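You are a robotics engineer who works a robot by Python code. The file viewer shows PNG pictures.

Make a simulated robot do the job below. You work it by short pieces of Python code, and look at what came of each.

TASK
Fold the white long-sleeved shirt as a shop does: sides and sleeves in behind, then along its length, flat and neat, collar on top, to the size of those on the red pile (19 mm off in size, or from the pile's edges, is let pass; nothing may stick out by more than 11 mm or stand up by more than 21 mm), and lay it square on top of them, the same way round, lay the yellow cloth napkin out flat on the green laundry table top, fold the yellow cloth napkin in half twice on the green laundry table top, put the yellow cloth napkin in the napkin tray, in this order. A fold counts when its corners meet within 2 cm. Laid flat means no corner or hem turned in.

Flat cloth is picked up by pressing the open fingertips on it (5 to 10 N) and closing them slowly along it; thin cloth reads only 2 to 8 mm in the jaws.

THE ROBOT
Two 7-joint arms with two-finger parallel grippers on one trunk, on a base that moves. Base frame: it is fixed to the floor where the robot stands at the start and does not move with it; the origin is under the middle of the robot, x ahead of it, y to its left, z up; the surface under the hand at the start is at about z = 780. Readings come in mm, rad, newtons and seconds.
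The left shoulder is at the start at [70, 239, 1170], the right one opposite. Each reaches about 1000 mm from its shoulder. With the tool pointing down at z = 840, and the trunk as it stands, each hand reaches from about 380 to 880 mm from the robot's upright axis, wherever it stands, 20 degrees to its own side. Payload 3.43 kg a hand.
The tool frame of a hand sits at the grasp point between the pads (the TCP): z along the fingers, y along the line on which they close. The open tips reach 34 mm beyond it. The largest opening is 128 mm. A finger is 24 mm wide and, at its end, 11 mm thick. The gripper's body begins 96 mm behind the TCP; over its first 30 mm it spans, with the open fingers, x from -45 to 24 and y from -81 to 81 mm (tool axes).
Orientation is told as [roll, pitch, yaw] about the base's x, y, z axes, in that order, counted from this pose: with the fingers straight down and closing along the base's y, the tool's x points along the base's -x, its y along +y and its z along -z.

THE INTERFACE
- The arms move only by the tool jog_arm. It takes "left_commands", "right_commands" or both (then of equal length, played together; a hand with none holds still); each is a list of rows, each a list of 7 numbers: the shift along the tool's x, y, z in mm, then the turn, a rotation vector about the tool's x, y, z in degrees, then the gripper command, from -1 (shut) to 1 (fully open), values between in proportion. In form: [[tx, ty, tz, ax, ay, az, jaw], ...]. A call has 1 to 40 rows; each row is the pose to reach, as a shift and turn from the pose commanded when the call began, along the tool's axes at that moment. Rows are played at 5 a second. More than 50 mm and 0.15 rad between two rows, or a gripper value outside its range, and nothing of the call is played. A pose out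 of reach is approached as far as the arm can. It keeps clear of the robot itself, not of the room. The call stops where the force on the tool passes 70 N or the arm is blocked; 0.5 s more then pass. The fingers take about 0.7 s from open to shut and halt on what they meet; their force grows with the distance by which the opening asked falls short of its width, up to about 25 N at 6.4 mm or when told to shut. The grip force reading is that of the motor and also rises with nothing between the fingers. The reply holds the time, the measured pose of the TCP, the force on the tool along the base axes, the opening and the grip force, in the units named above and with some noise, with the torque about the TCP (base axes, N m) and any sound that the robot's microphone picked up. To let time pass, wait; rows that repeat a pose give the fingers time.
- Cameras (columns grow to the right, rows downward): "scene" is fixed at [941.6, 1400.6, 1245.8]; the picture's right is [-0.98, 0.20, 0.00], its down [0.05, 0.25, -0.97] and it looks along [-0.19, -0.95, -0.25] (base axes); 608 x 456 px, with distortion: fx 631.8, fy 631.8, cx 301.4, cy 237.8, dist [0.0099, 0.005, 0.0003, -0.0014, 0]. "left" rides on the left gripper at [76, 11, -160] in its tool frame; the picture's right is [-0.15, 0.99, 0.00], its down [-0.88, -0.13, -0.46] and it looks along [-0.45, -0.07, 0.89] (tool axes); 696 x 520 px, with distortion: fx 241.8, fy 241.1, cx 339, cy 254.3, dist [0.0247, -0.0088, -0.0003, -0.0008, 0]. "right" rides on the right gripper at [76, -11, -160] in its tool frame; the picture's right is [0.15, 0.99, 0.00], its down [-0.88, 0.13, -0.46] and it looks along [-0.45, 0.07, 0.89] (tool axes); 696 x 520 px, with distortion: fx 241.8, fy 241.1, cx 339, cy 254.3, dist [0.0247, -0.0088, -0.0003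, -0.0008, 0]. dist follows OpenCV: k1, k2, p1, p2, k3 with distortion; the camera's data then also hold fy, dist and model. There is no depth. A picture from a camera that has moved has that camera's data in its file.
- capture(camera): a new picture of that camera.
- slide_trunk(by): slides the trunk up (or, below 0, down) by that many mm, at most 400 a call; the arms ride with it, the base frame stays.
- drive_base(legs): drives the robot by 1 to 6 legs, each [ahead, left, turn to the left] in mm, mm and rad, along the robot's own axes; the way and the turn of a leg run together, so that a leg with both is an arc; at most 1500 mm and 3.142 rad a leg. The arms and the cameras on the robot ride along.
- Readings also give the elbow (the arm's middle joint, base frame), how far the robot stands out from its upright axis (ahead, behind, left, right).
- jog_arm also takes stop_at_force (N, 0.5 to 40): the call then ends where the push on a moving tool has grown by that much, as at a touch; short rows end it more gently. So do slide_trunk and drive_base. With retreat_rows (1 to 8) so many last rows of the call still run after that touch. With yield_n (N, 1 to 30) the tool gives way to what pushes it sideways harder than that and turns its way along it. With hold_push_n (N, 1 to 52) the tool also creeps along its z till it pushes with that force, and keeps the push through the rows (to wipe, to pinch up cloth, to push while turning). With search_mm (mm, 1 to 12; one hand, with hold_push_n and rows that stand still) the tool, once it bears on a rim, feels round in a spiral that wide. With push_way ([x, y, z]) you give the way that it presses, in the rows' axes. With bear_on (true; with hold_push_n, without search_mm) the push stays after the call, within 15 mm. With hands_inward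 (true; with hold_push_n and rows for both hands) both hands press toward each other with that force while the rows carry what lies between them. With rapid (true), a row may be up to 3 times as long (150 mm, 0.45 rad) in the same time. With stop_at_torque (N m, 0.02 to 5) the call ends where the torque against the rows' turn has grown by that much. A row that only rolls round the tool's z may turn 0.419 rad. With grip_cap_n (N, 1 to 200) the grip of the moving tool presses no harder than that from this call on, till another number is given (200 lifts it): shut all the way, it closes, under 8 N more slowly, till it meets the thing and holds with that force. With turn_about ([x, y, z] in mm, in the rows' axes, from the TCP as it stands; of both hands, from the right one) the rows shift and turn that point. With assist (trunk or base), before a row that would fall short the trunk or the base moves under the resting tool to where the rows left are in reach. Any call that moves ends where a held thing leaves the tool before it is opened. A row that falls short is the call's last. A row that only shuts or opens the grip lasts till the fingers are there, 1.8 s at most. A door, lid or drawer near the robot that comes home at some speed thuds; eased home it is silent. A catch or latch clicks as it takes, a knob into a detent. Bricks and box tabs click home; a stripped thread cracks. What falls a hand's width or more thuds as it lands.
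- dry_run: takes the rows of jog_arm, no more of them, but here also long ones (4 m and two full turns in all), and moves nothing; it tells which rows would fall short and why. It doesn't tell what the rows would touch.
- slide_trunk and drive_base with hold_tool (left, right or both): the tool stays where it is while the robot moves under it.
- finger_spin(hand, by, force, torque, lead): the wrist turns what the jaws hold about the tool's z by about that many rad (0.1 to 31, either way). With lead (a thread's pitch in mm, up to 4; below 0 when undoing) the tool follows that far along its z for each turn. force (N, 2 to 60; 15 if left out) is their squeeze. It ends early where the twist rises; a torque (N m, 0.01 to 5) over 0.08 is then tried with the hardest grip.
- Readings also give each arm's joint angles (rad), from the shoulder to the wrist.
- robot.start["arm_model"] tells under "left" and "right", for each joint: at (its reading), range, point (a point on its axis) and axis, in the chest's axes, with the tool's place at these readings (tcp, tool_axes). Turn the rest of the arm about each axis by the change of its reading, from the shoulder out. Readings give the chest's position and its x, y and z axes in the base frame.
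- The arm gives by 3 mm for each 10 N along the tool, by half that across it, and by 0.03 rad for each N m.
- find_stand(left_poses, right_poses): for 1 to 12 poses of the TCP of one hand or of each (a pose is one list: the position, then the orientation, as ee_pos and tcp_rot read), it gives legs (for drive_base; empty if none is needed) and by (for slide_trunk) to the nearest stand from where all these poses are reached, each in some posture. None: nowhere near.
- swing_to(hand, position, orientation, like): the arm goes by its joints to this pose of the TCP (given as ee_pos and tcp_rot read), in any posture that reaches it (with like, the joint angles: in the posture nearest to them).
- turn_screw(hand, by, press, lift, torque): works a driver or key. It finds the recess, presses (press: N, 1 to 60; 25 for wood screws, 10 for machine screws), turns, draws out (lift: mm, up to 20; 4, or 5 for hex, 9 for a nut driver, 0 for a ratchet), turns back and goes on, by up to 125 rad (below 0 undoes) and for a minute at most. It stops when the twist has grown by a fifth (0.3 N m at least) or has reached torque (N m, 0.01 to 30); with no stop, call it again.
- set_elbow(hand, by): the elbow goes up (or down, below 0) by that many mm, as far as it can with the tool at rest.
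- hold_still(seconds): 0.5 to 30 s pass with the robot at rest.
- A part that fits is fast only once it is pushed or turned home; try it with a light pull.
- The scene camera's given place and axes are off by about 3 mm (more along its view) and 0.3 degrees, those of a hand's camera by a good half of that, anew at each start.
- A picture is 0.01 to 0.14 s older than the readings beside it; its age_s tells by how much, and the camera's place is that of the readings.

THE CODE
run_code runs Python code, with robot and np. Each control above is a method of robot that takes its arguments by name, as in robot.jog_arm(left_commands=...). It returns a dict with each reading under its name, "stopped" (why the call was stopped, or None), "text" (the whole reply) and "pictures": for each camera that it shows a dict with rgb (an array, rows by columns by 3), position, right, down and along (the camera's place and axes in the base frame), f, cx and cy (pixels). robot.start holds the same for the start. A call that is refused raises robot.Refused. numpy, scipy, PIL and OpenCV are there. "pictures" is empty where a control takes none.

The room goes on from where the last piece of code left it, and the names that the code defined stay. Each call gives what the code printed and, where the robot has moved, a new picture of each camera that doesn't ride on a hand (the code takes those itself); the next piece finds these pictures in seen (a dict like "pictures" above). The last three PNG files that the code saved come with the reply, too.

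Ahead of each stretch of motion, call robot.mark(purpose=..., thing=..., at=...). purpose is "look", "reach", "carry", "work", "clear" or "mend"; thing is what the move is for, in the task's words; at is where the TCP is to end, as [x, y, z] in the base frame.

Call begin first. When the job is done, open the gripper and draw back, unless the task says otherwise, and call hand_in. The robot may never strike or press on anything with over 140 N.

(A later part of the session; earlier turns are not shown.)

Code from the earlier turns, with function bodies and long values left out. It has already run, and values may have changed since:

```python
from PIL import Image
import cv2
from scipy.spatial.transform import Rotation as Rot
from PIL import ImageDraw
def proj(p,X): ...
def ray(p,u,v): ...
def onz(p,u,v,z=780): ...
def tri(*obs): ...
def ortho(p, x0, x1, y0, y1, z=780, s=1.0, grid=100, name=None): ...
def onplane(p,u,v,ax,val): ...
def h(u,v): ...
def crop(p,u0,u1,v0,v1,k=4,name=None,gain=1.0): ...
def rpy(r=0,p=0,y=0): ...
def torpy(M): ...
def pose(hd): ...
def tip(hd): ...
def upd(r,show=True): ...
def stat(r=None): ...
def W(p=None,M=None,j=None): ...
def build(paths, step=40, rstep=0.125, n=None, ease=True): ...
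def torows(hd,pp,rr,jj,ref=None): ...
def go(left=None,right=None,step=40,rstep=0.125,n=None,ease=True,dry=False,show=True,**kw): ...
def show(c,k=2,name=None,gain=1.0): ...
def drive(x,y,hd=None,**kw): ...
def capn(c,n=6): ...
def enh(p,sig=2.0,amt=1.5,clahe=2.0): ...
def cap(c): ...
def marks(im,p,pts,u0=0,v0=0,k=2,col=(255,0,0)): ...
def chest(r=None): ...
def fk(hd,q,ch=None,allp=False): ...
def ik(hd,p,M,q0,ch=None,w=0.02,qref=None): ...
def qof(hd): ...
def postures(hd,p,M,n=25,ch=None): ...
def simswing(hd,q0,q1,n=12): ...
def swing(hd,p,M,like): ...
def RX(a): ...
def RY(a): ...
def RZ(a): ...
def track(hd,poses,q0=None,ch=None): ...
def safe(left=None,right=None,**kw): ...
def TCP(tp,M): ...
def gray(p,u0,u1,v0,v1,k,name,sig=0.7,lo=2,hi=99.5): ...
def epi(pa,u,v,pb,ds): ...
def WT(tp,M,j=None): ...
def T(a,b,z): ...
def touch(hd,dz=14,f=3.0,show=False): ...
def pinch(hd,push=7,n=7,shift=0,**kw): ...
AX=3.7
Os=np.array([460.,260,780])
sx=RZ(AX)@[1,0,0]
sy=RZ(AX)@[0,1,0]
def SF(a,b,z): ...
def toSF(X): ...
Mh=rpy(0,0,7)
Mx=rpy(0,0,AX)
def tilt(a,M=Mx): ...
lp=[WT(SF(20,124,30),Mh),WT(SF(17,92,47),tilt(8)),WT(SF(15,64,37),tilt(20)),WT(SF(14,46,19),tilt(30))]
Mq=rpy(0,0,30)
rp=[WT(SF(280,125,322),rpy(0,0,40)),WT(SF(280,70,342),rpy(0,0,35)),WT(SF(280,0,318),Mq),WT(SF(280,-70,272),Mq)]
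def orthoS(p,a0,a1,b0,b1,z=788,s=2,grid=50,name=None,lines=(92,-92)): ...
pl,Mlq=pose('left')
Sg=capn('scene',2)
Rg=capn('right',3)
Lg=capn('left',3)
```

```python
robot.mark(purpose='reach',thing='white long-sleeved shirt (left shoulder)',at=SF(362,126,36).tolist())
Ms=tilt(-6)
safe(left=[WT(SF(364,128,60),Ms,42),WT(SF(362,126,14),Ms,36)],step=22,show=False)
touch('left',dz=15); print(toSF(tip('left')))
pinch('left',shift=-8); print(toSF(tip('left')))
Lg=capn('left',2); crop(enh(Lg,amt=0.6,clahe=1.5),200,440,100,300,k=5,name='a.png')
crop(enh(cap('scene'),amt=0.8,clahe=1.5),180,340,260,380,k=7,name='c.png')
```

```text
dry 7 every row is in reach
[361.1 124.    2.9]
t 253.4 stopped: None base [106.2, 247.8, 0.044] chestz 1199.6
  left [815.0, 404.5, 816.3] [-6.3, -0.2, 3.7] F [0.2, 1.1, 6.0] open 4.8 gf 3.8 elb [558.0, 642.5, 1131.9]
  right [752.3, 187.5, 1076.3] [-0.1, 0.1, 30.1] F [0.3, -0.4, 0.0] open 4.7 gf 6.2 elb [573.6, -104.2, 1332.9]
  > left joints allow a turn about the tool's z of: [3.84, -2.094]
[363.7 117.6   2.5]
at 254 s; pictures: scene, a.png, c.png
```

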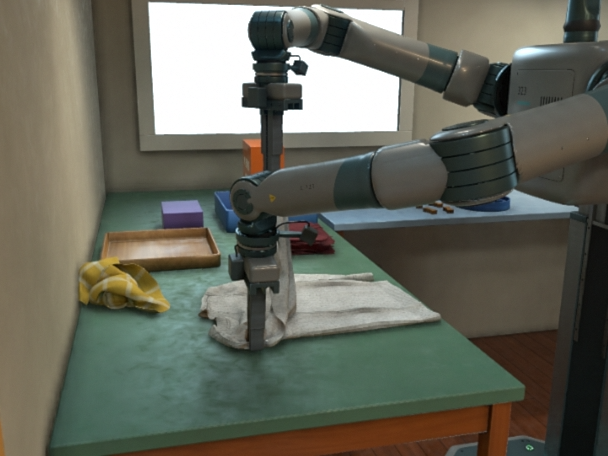

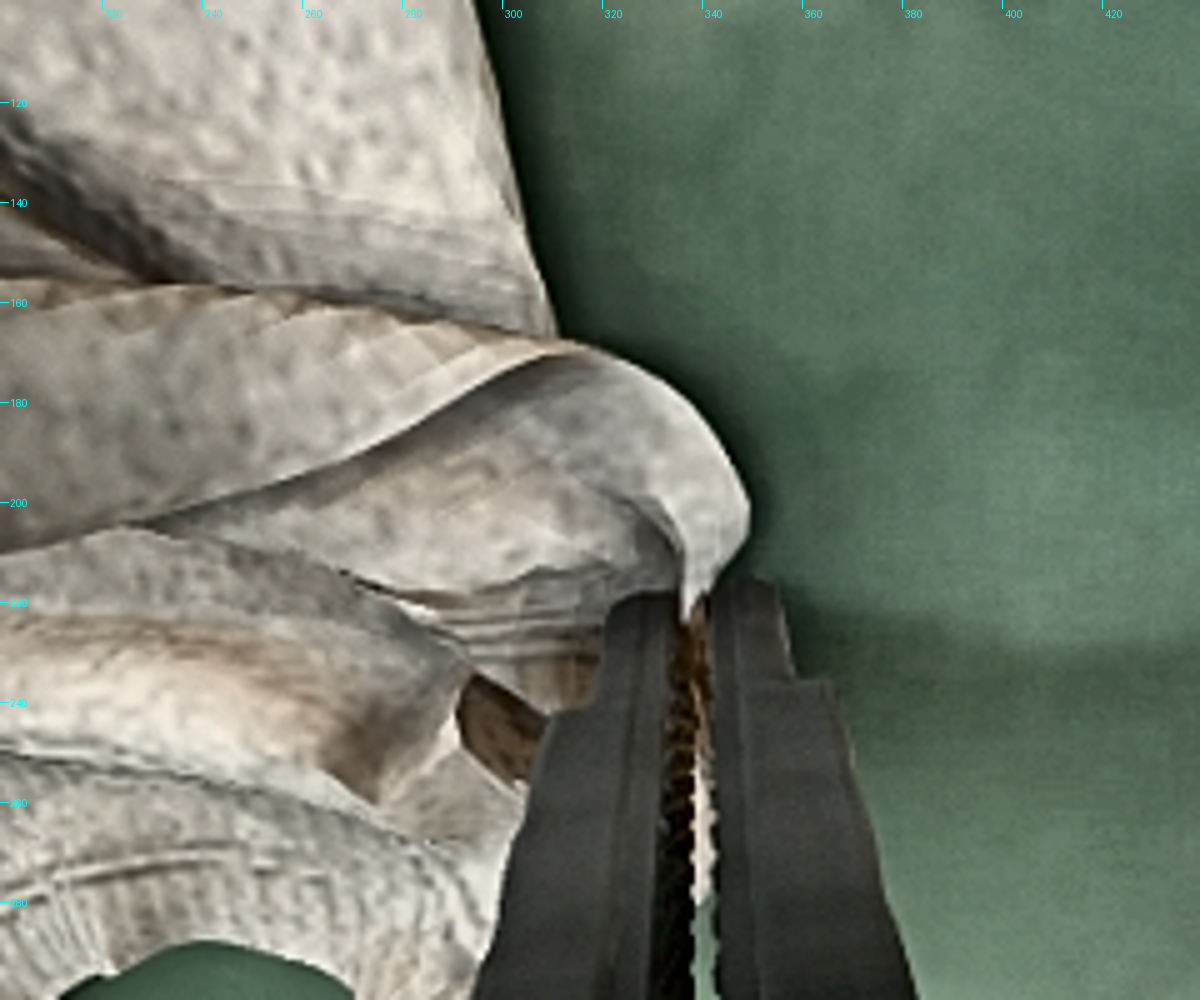

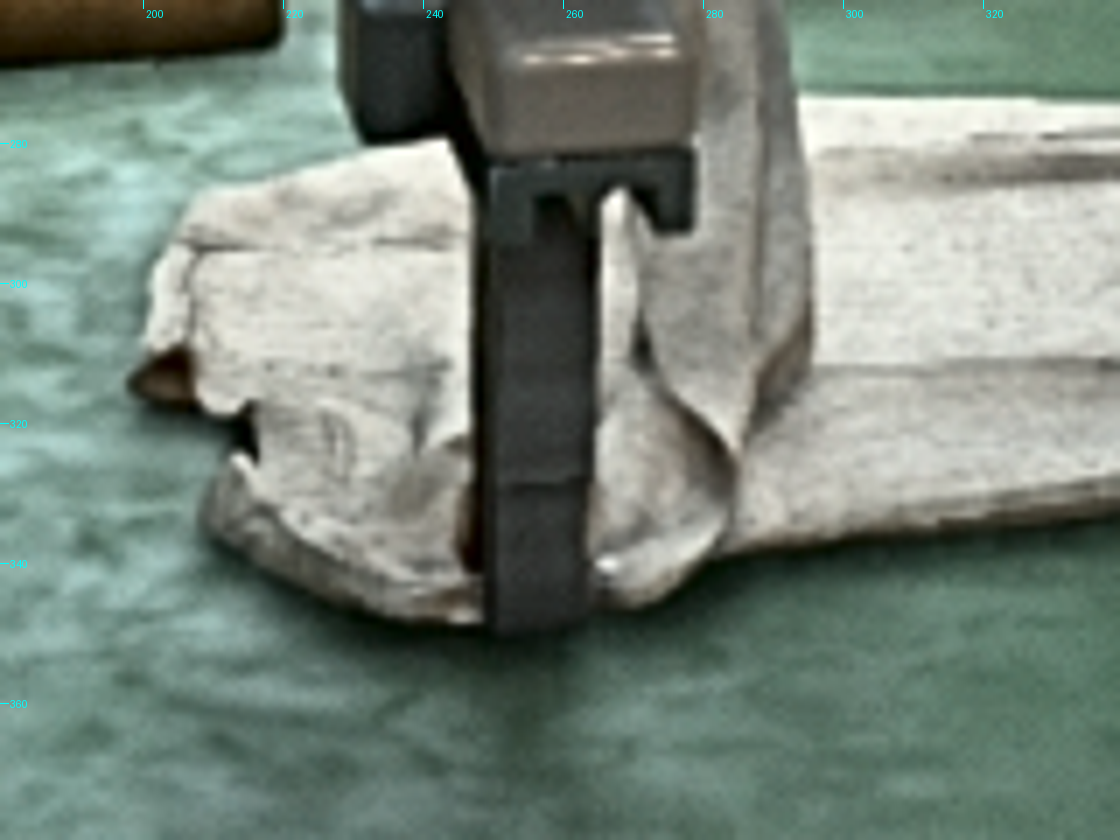

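```python
robot.mark(purpose='work',thing='white long-sleeved shirt (fold the left shoulder in)',at=SF(404,50,54).tolist())
lp=[WT(SF(374,120,35),rpy(0,0,15)),WT(SF(396,100,52),rpy(0,0,42)),WT(SF(405,68,40),rpy(0,0,68)),WT(SF(405,50,20),rpy(0,0,85))]
safe(left=lp,step=14,rstep=0.11)
Sg=capn('scene',2); crop(enh(Sg,amt=0.8,clahe=1.5),170,400,220,380,k=6,name='c.png')
Rg=capn('right',3); Lg=capn('left',3)
orthoS(enh(Rg,amt=0.8,clahe=1.5),-40,480,-260,260,name='a.png')
orthoS(enh(Lg,amt=0.6,clahe=1.5),220,480,-100,160,s=4,grid=20,z=790,name='b.png')
```

```text
dry 15 every row is in reach
t 257.5 stopped: None base [106.2, 247.8, 0.044] chestz 1202.3
  left [860.9, 333.0, 832.3] [-0.1, 0.0, 84.7] F [-0.4, 0.2, -0.2] open 2.7 gf 25.2 elb [586.5, 524.8, 1137.9]
  right [752.4, 186.6, 1075.6] [-0.1, 0.1, 30.1] F [-0.8, 0.7, -1.5] open 4.7 gf 6.3 elb [576.2, -102.6, 1335.8]
  > left joints allow a turn about the tool's z of: [5.061, -0.698]
at 258 s; pictures: scene, c.png, a.png, b.png
```

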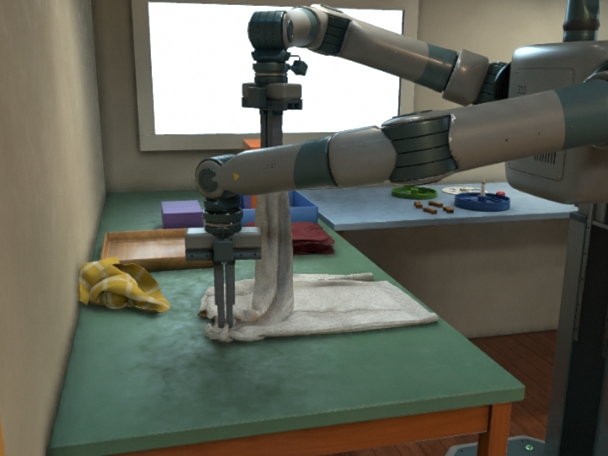

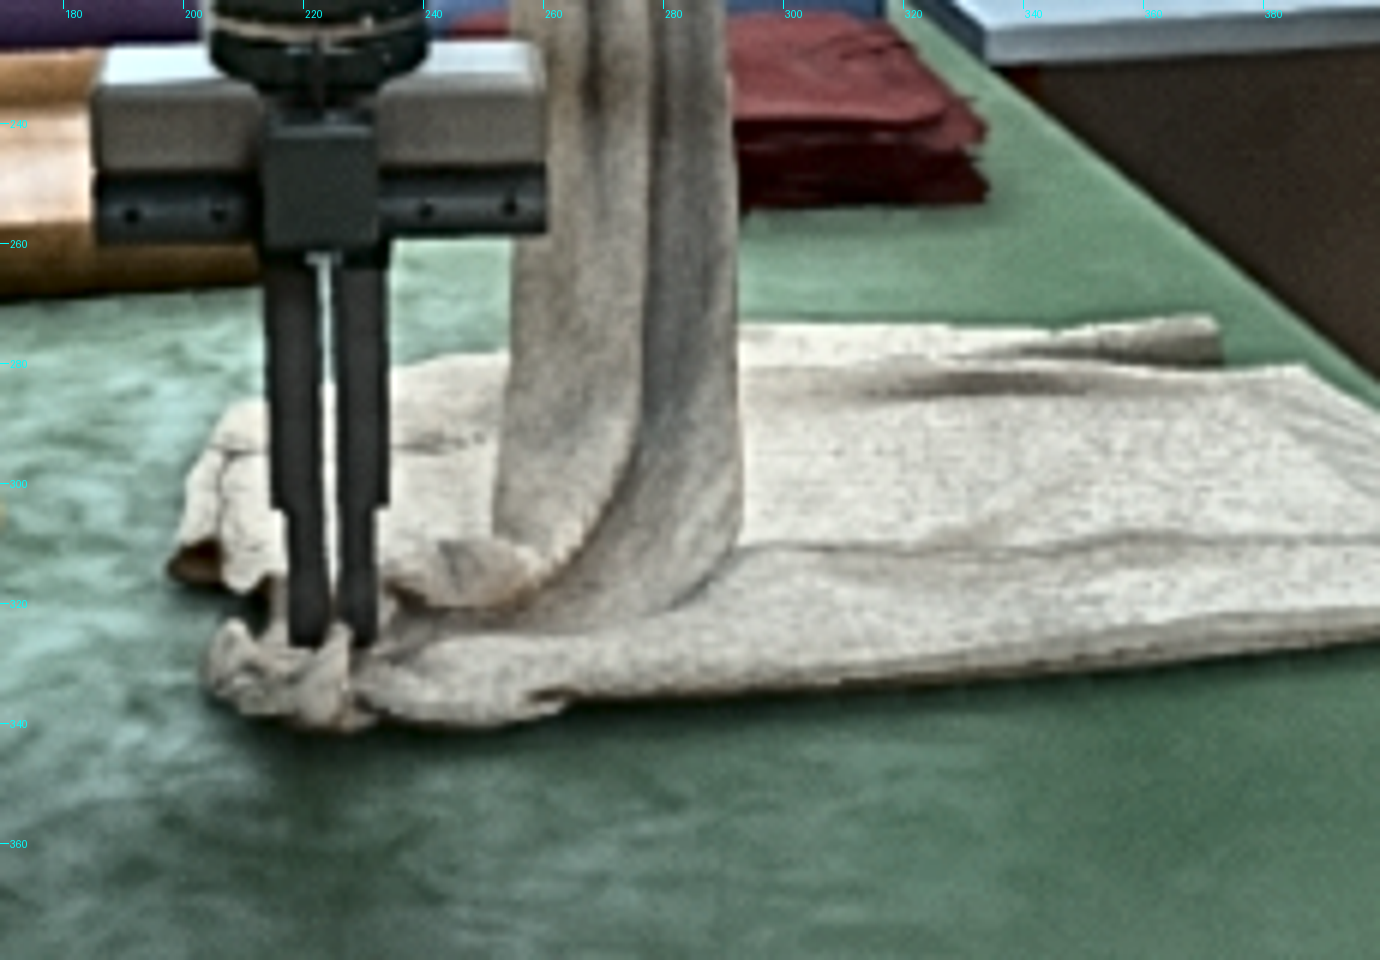

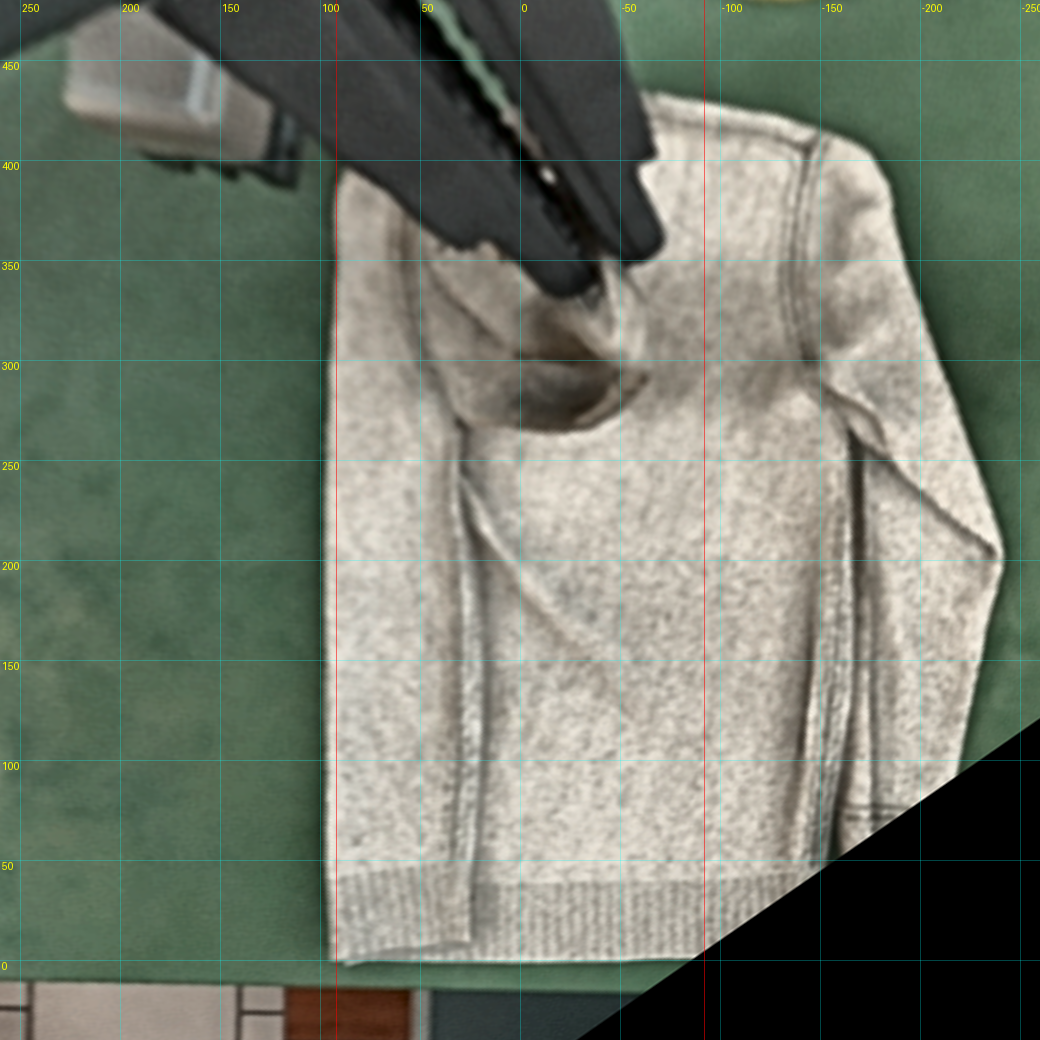

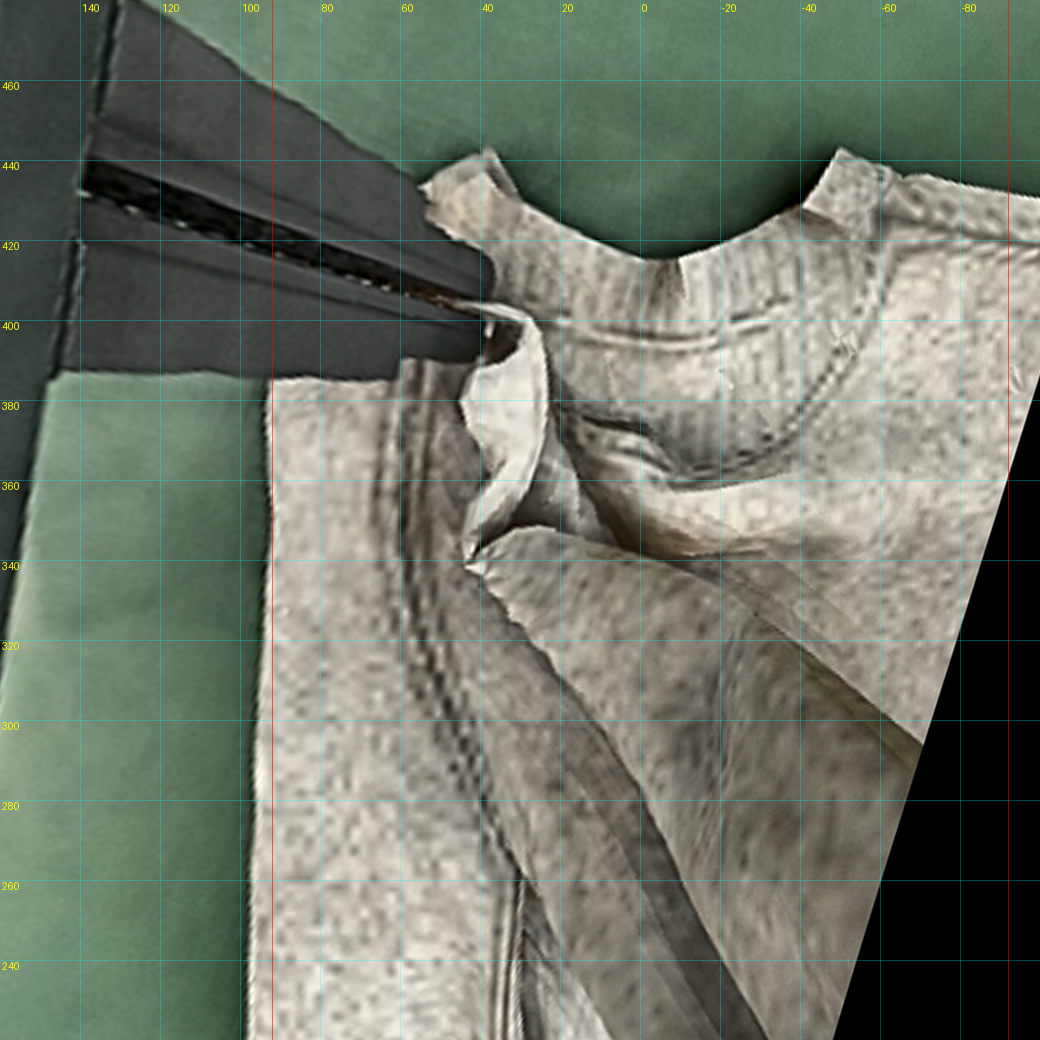

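```python
robot.mark(purpose='work',thing='white long-sleeved shirt (lay the left sleeve down the back)',at=SF(24,48,56).tolist())
Mc=rpy(0,0,90+AX)
rp=[WT(SF(200,-30,256),rpy(0,0,55)),WT(SF(120,35,222),rpy(0,0,80)),WT(SF(55,56,150),Mc),WT(SF(28,52,70),Mc),WT(SF(24,48,24),Mc)]
safe(right=rp,step=22,rstep=0.11)
Sg=capn('scene',2); crop(enh(Sg,amt=0.8,clahe=1.5),170,470,220,380,k=5,name='c.png')
Rg=capn('right',3); Lg=capn('left',3)
orthoS(enh(Rg,amt=0.8,clahe=1.5),-40,330,-120,160,s=3,z=795,name='a.png')
orthoS(enh(Lg,amt=0.6,clahe=1.5),120,480,-120,160,s=3,z=795,name='b.png')
```

```text
dry 22 every row is in reach
t 263.4 stopped: None base [106.2, 247.8, 0.044] chestz 1202.8
  left [860.2, 332.8, 830.8] [-0.1, 0.0, 84.7] F [0.4, 0.5, -0.5] open 2.7 gf 25.5 elb [584.7, 525.9, 1138.9]
  right [482.1, 311.3, 839.3] [-0.1, -0.1, 93.4] F [0.1, -0.5, 0.6] open 4.7 gf 5.9 elb [615.6, 26.6, 1199.6]
  > right joints allow a turn about the tool's z of: [2.618, -3.491]
at 263 s; pictures: scene, c.png, a.png, b.png
```

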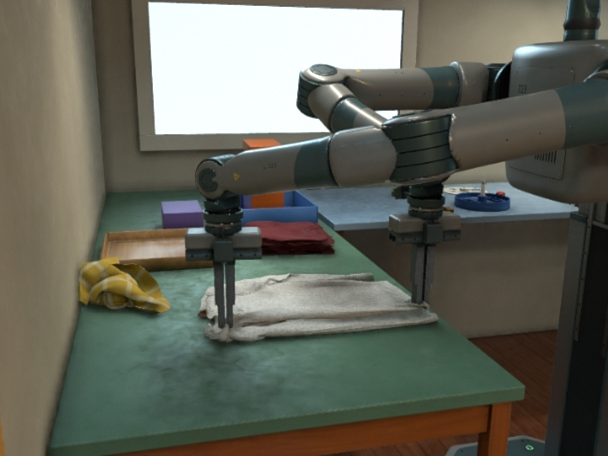

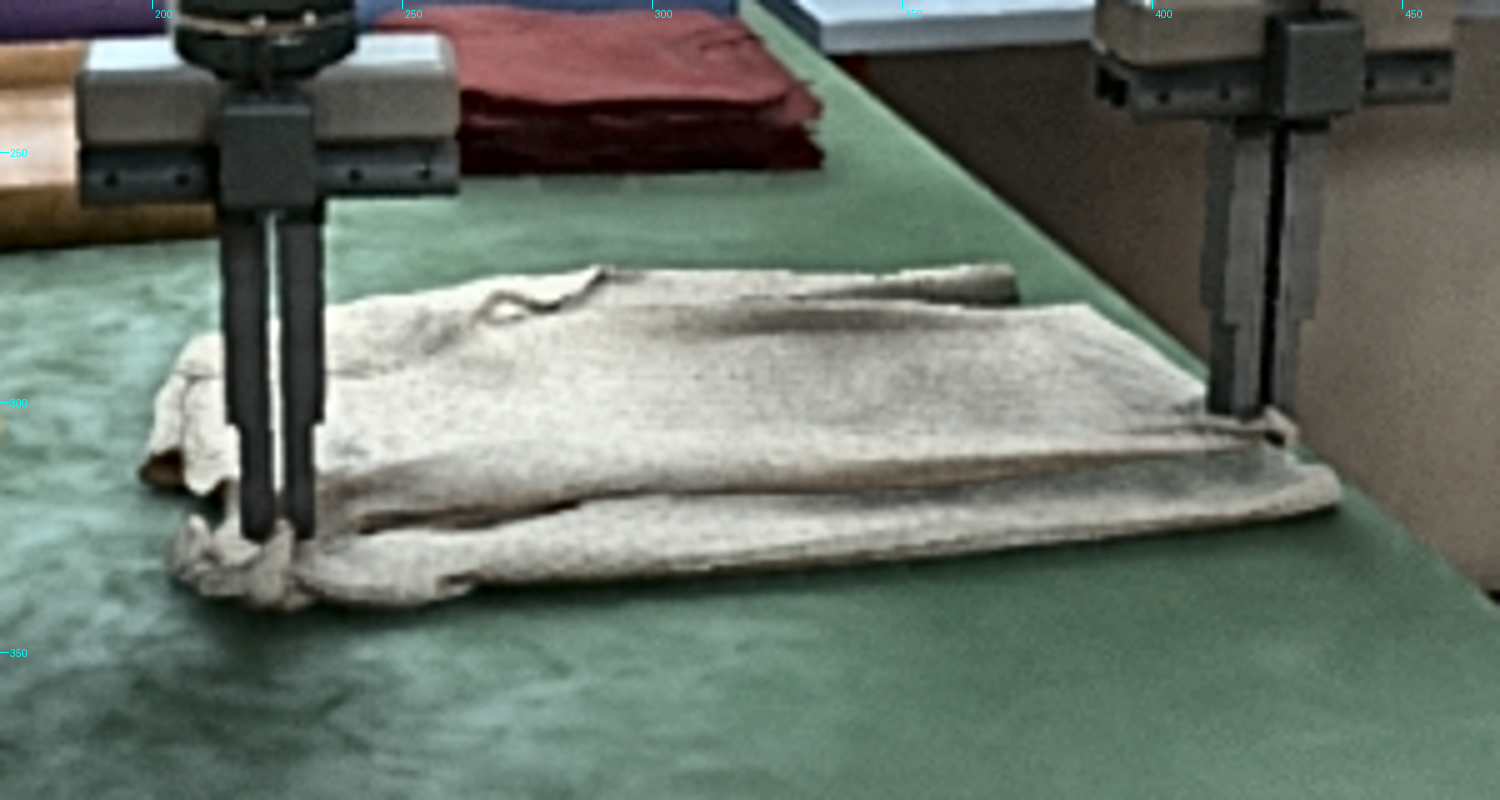

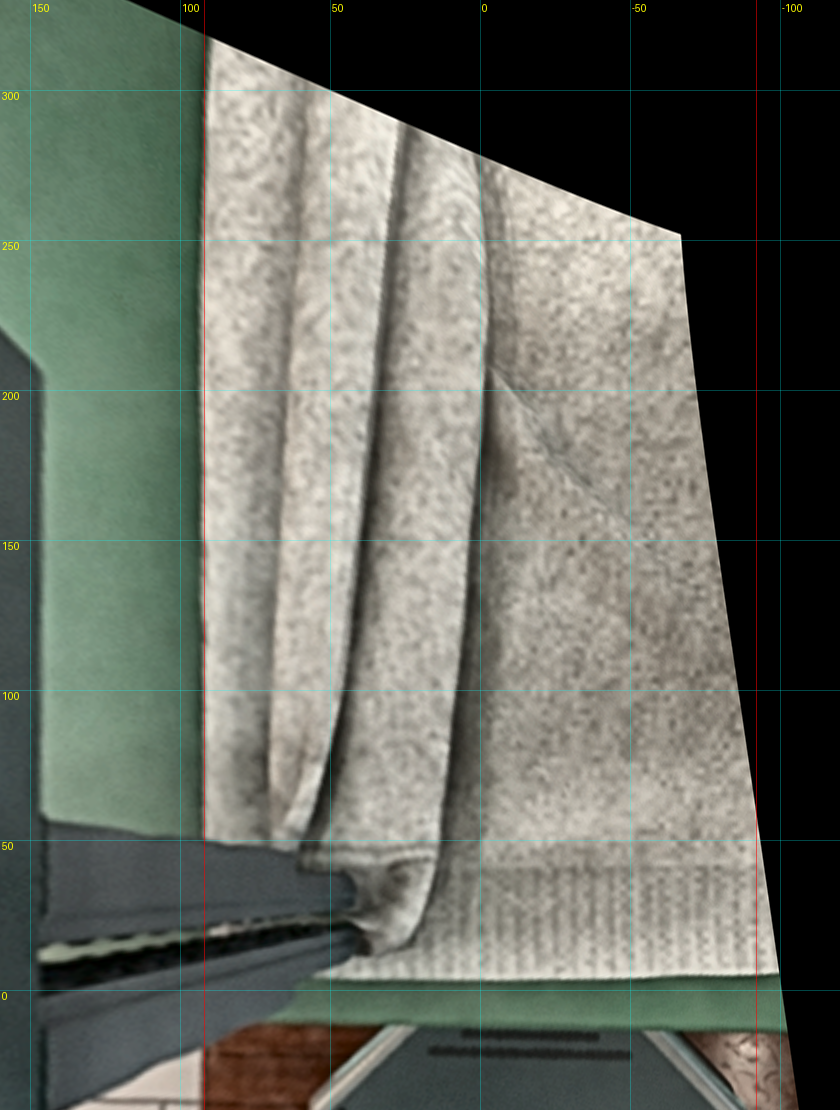

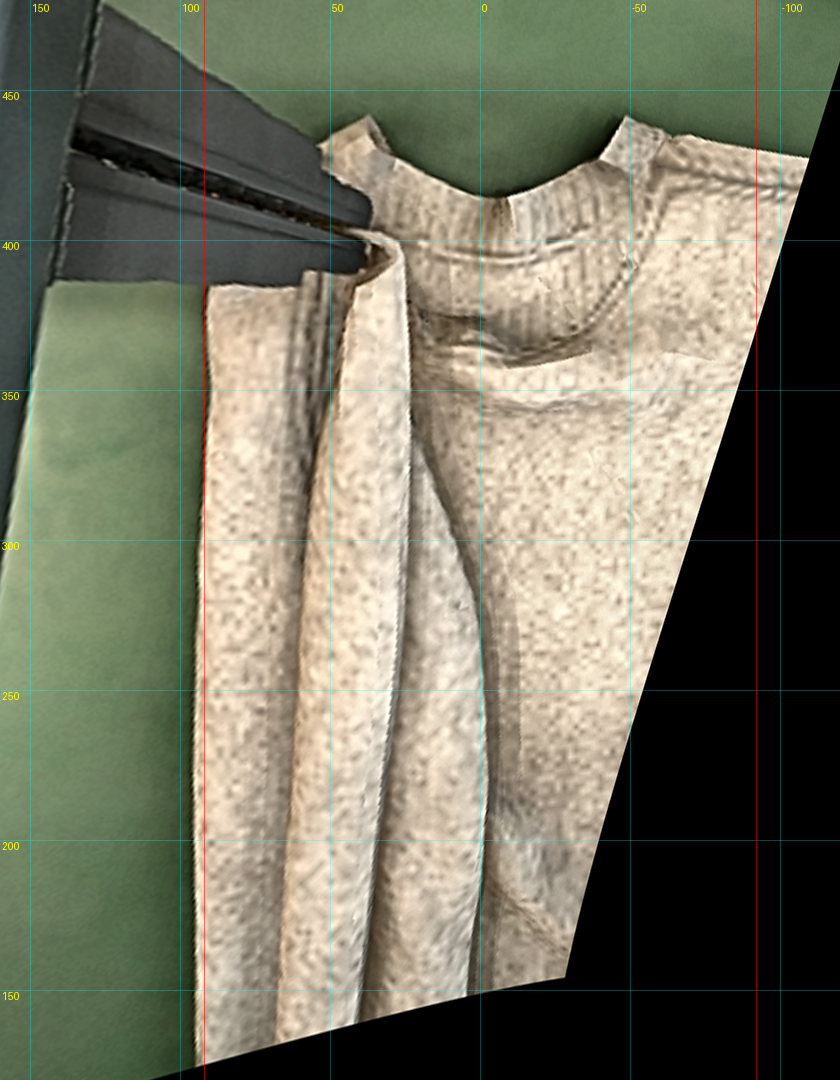

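```python
go(left=WT(SF(406,48,15),pose('left')[1]),right=WT(SF(22,48,15),Mc),n=2,show=False)
robot.mark(purpose='reach',thing='white long-sleeved shirt (right cuff)',at=[512,80,816])
go(left=W(j=16),right=W(j=16),n=2,show=False)
Mcl=rpy(0,0,-88)
lp=[WT(SF(406,48,70),rpy(0,0,80),20),WT(SF(340,20,200),rpy(0,0,20),80),WT(SF(200,-60,250),rpy(0,0,-50),110),WT([512,80,880],Mcl,38)]
rp=[WT(SF(22,48,70),Mc,20),WT(SF(30,-130,180),rpy(0,0,90),40),WT(SF(70,-330,220),rpy(0,0,80),60),WT(SF(110,-400,200),rpy(0,0,60),60)]
safe(left=lp[:3],right=rp[:3],step=35,show=False)
Lg=capn('left',3); orthoS(enh(Lg,amt=0.6,clahe=1.5),-40,480,-260,260,z=792,name='a.png')
safe(left=lp[3:],right=rp[3:],step=35)
Lg=capn('left',3); ortho(enh(Lg,amt=0.6,clahe=1.5),440,640,0,200,z=786,s=5,grid=20,name='b.png')
Sg=capn('scene',2); crop(enh(Sg,amt=0.8,clahe=1.5),170,470,220,380,k=5,name='c.png')
```

```text
dry 21 every row is in reach
dry 9 every row is in reach
t 278.6 stopped: None base [106.2, 247.8, 0.044] chestz 1198.0
  left [510.3, 81.6, 916.6] [-0.2, -0.2, -88.2] F [-0.8, -0.8, 0.6] open 38.5 gf 0.2 elb [584.7, 416.0, 1177.8]
  right [596.9, -131.5, 1014.0] [0.0, 0.1, 59.9] F [-0.7, 0.0, -0.6] open 60.3 gf 0.1 elb [358.0, -375.5, 1257.9]
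  > left joints allow a turn about the tool's z of: [3.316, -2.618]
  > right joints allow a turn about the tool's z of: [3.142, -2.793]
at 279 s; pictures: scene, a.png, b.png, c.png
```

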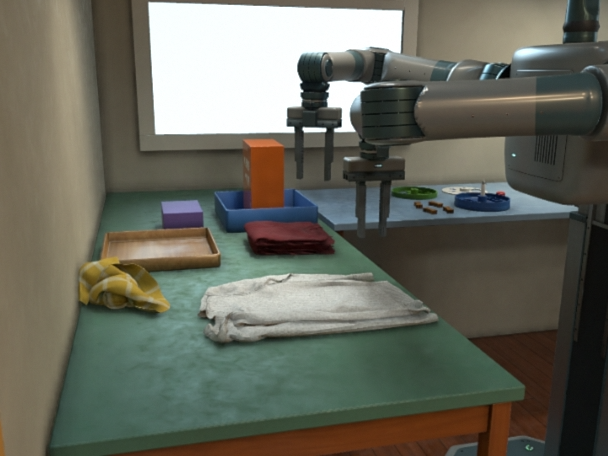

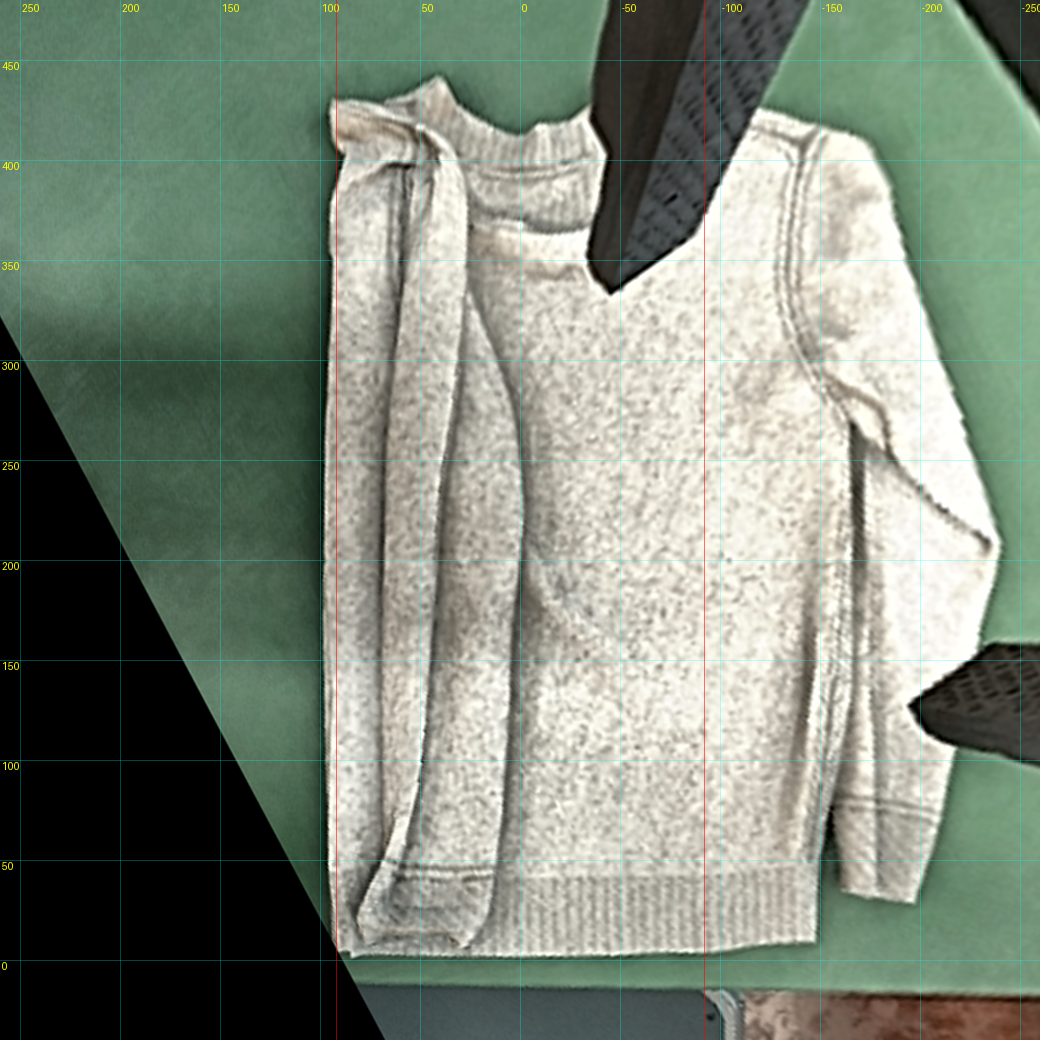

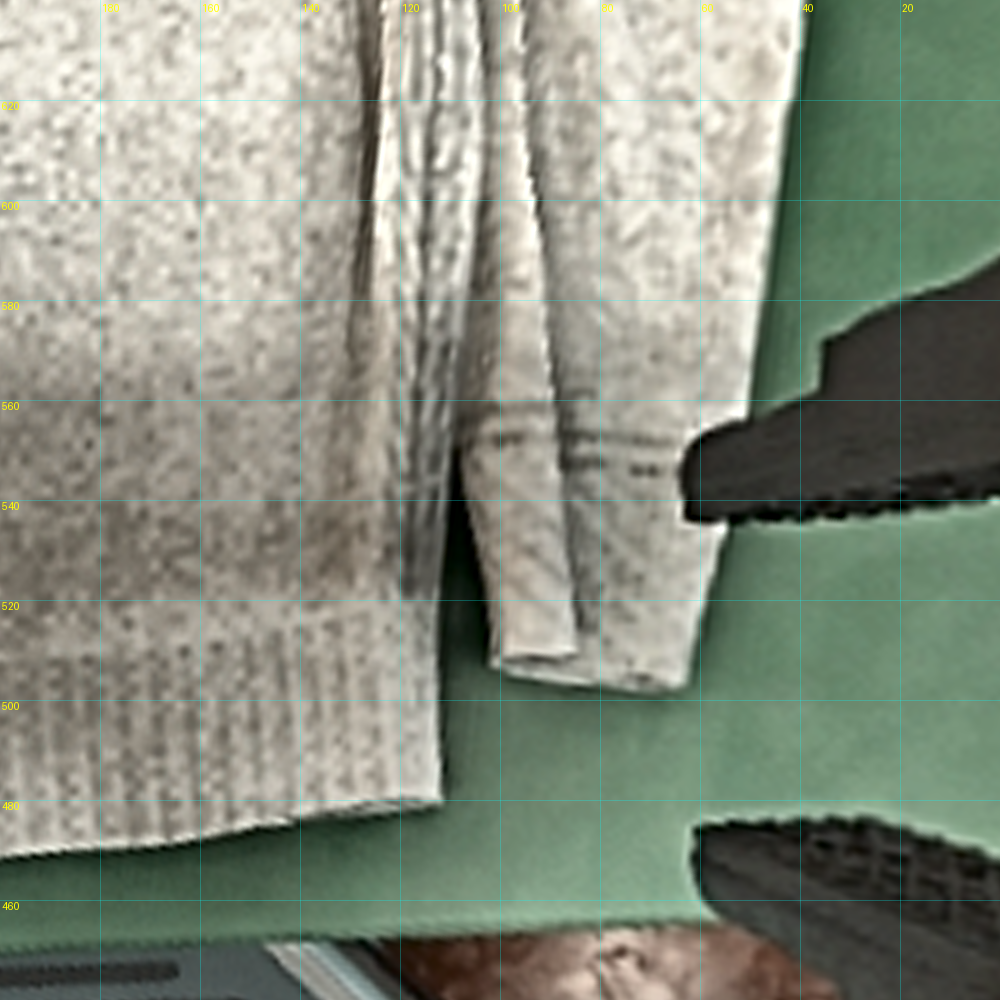

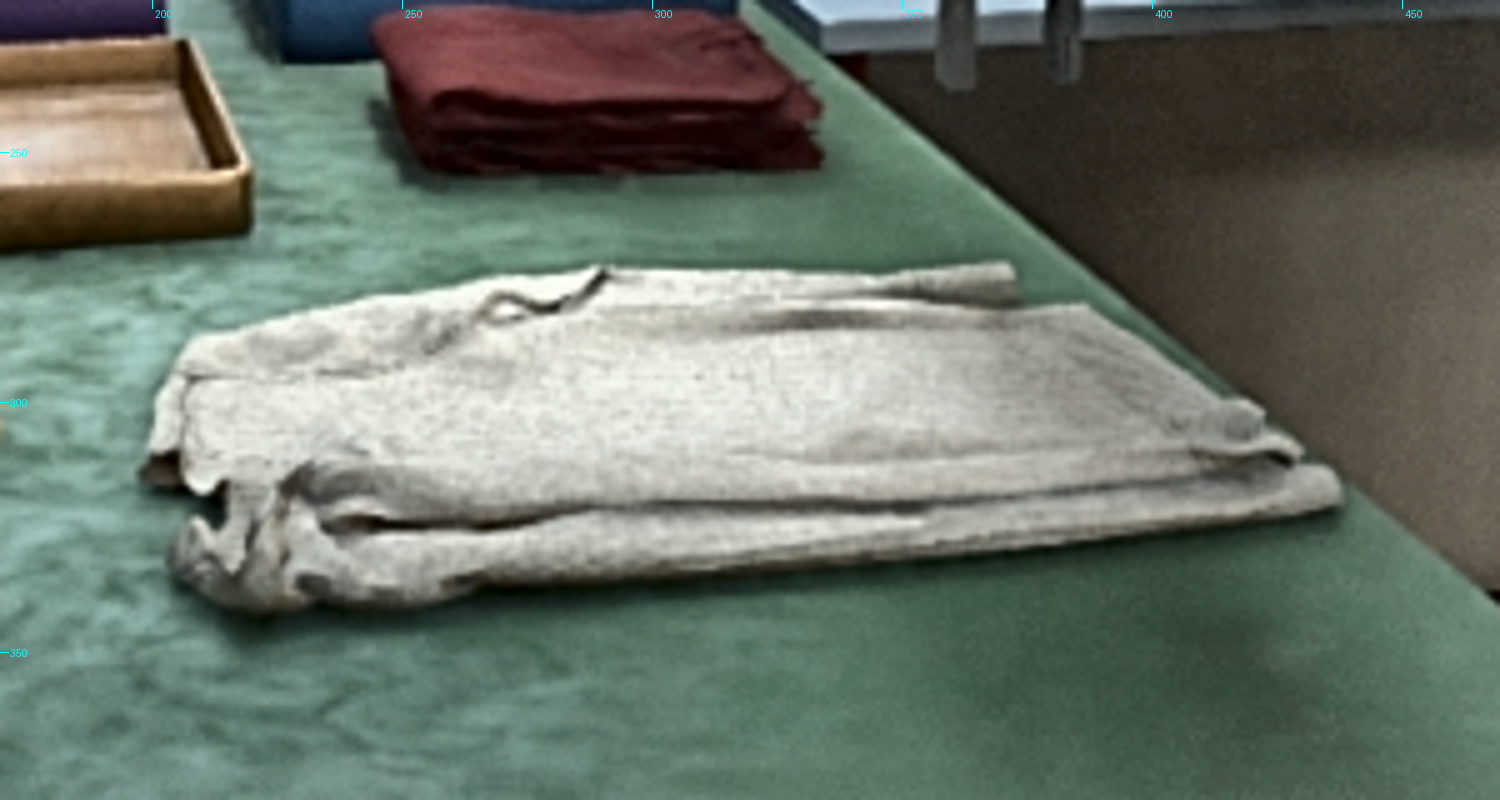

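```python
Mcl=rpy(0,0,-90)
go(left=WT([516,77,792],Mcl,36),step=25,show=False)
touch('left'); print(tip('left'))
pinch('left',shift=6); print(tip('left'))
robot.mark(purpose='work',thing='white long-sleeved shirt (right sleeve)',at=SF(285,-165,325).tolist())
lp=[WT([530,77,840],Mcl),WT([590,85,955],rpy(0,0,-80)),WT([670,100,1035],rpy(0,0,-60)),WT(SF(290,-165,283),rpy(0,0,-40))]
safe(left=lp,step=28)
Sg=capn('scene',2); crop(enh(Sg,amt=0.8,clahe=1.5),170,470,130,380,k=4,name='c.png')
Lg=capn('left',3); orthoS(enh(Lg,amt=0.6,clahe=1.5),-40,480,-260,260,z=790,name='a.png')
```

```text
[516.2  76.4 782.3]
t 288.9 stopped: None base [106.2, 247.8, 0.044] chestz 1199.1
  left [521.9, 76.3, 816.3] [0.1, 0.1, -90.0] F [-0.9, 0.2, 6.6] open 5.3 gf 7.0 elb [577.0, 405.0, 1117.7]
  right [596.6, -131.6, 1014.1] [-0.1, 0.1, 59.9] F [0.9, 0.3, -0.3] open 60.3 gf 0.1 elb [357.9, -377.8, 1256.2]
  > left joints allow a turn about the tool's z of: [3.142, -2.967]
[522.   76.4 782.3]
dry 16 every row is in reach
t 292.6 stopped: None base [106.2, 247.8, 0.044] chestz 1197.4
  left [760.8, 113.8, 1094.9] [0.1, 0.1, -39.9] F [0.9, 0.6, 0.0] open 4.4 gf 5.9 elb [572.8, 394.7, 1280.5]
  right [596.8, -131.7, 1013.9] [-0.1, 0.1, 59.9] F [-0.3, -0.1, -0.4] open 60.3 gf 0.1 elb [357.8, -377.7, 1257.2]
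  > left joints allow a turn about the tool's z of: [3.316, -2.618]
at 293 s; pictures: scene, c.png, a.png
```

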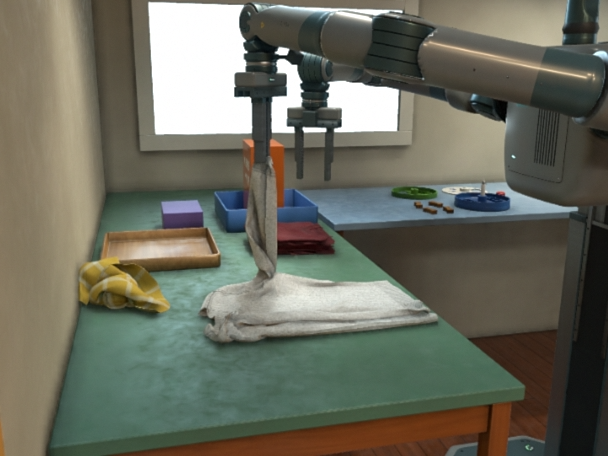

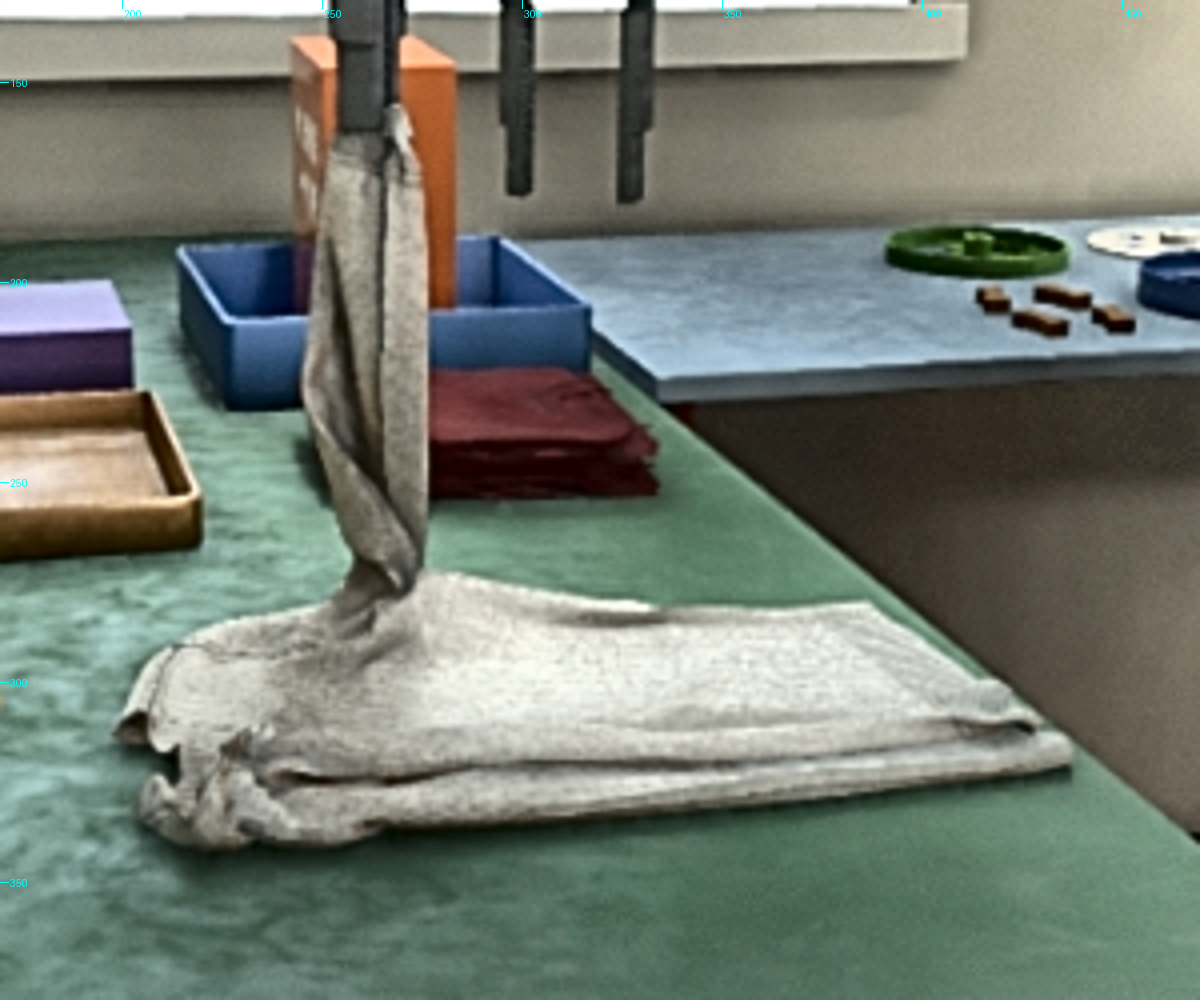

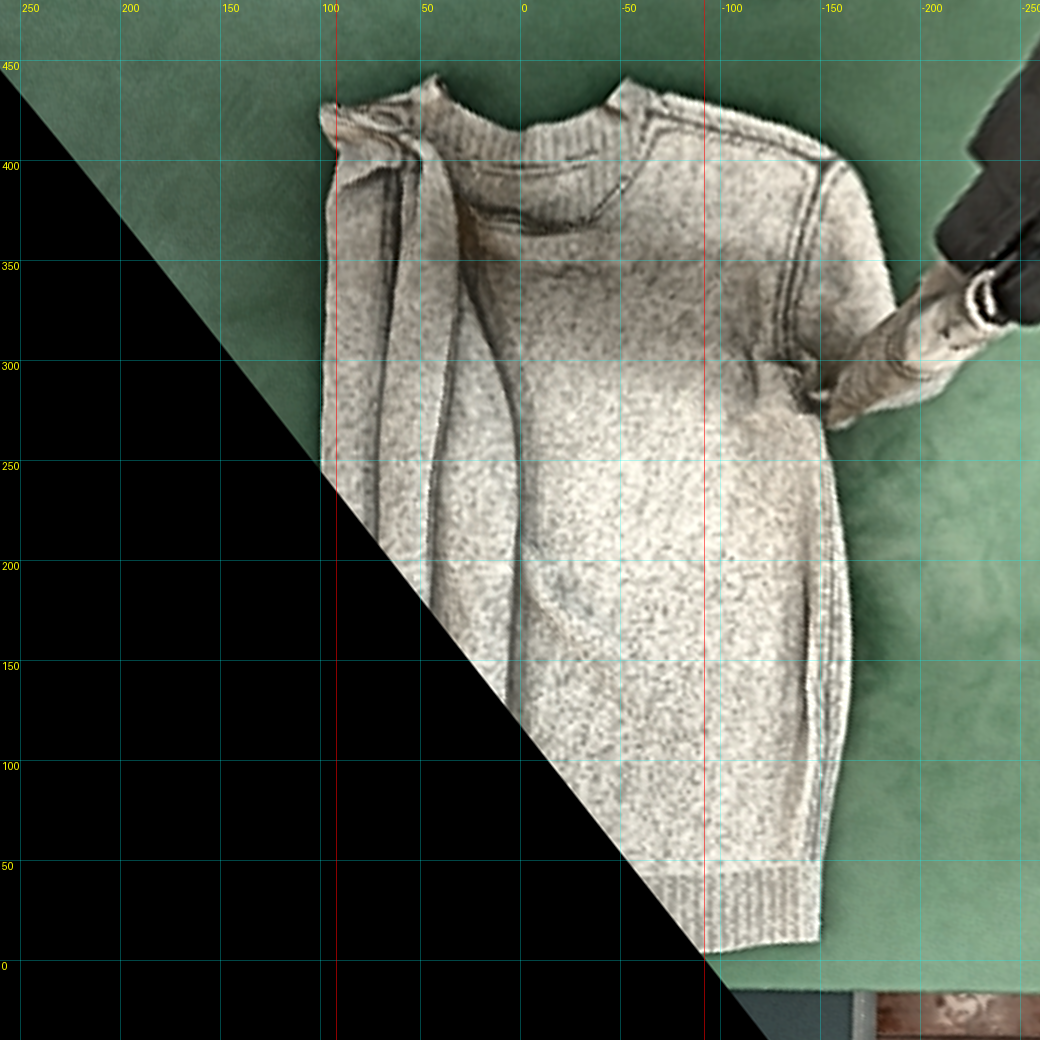

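```python
Sg=capn('scene',6); crop(enh(Sg,amt=0.7,clahe=2),215,315,140,310,k=7,name='c.png')
Lg=capn('left',4); crop(enh(Lg,amt=0.6,clahe=2),280,400,120,240,k=9,name='a.png')
Rg=capn('right',3); crop(enh(Rg,amt=0.6,clahe=2),0,400,100,400,k=3,name='b.png')
```

```text
at 293 s; pictures: c.png, a.png, b.png
```

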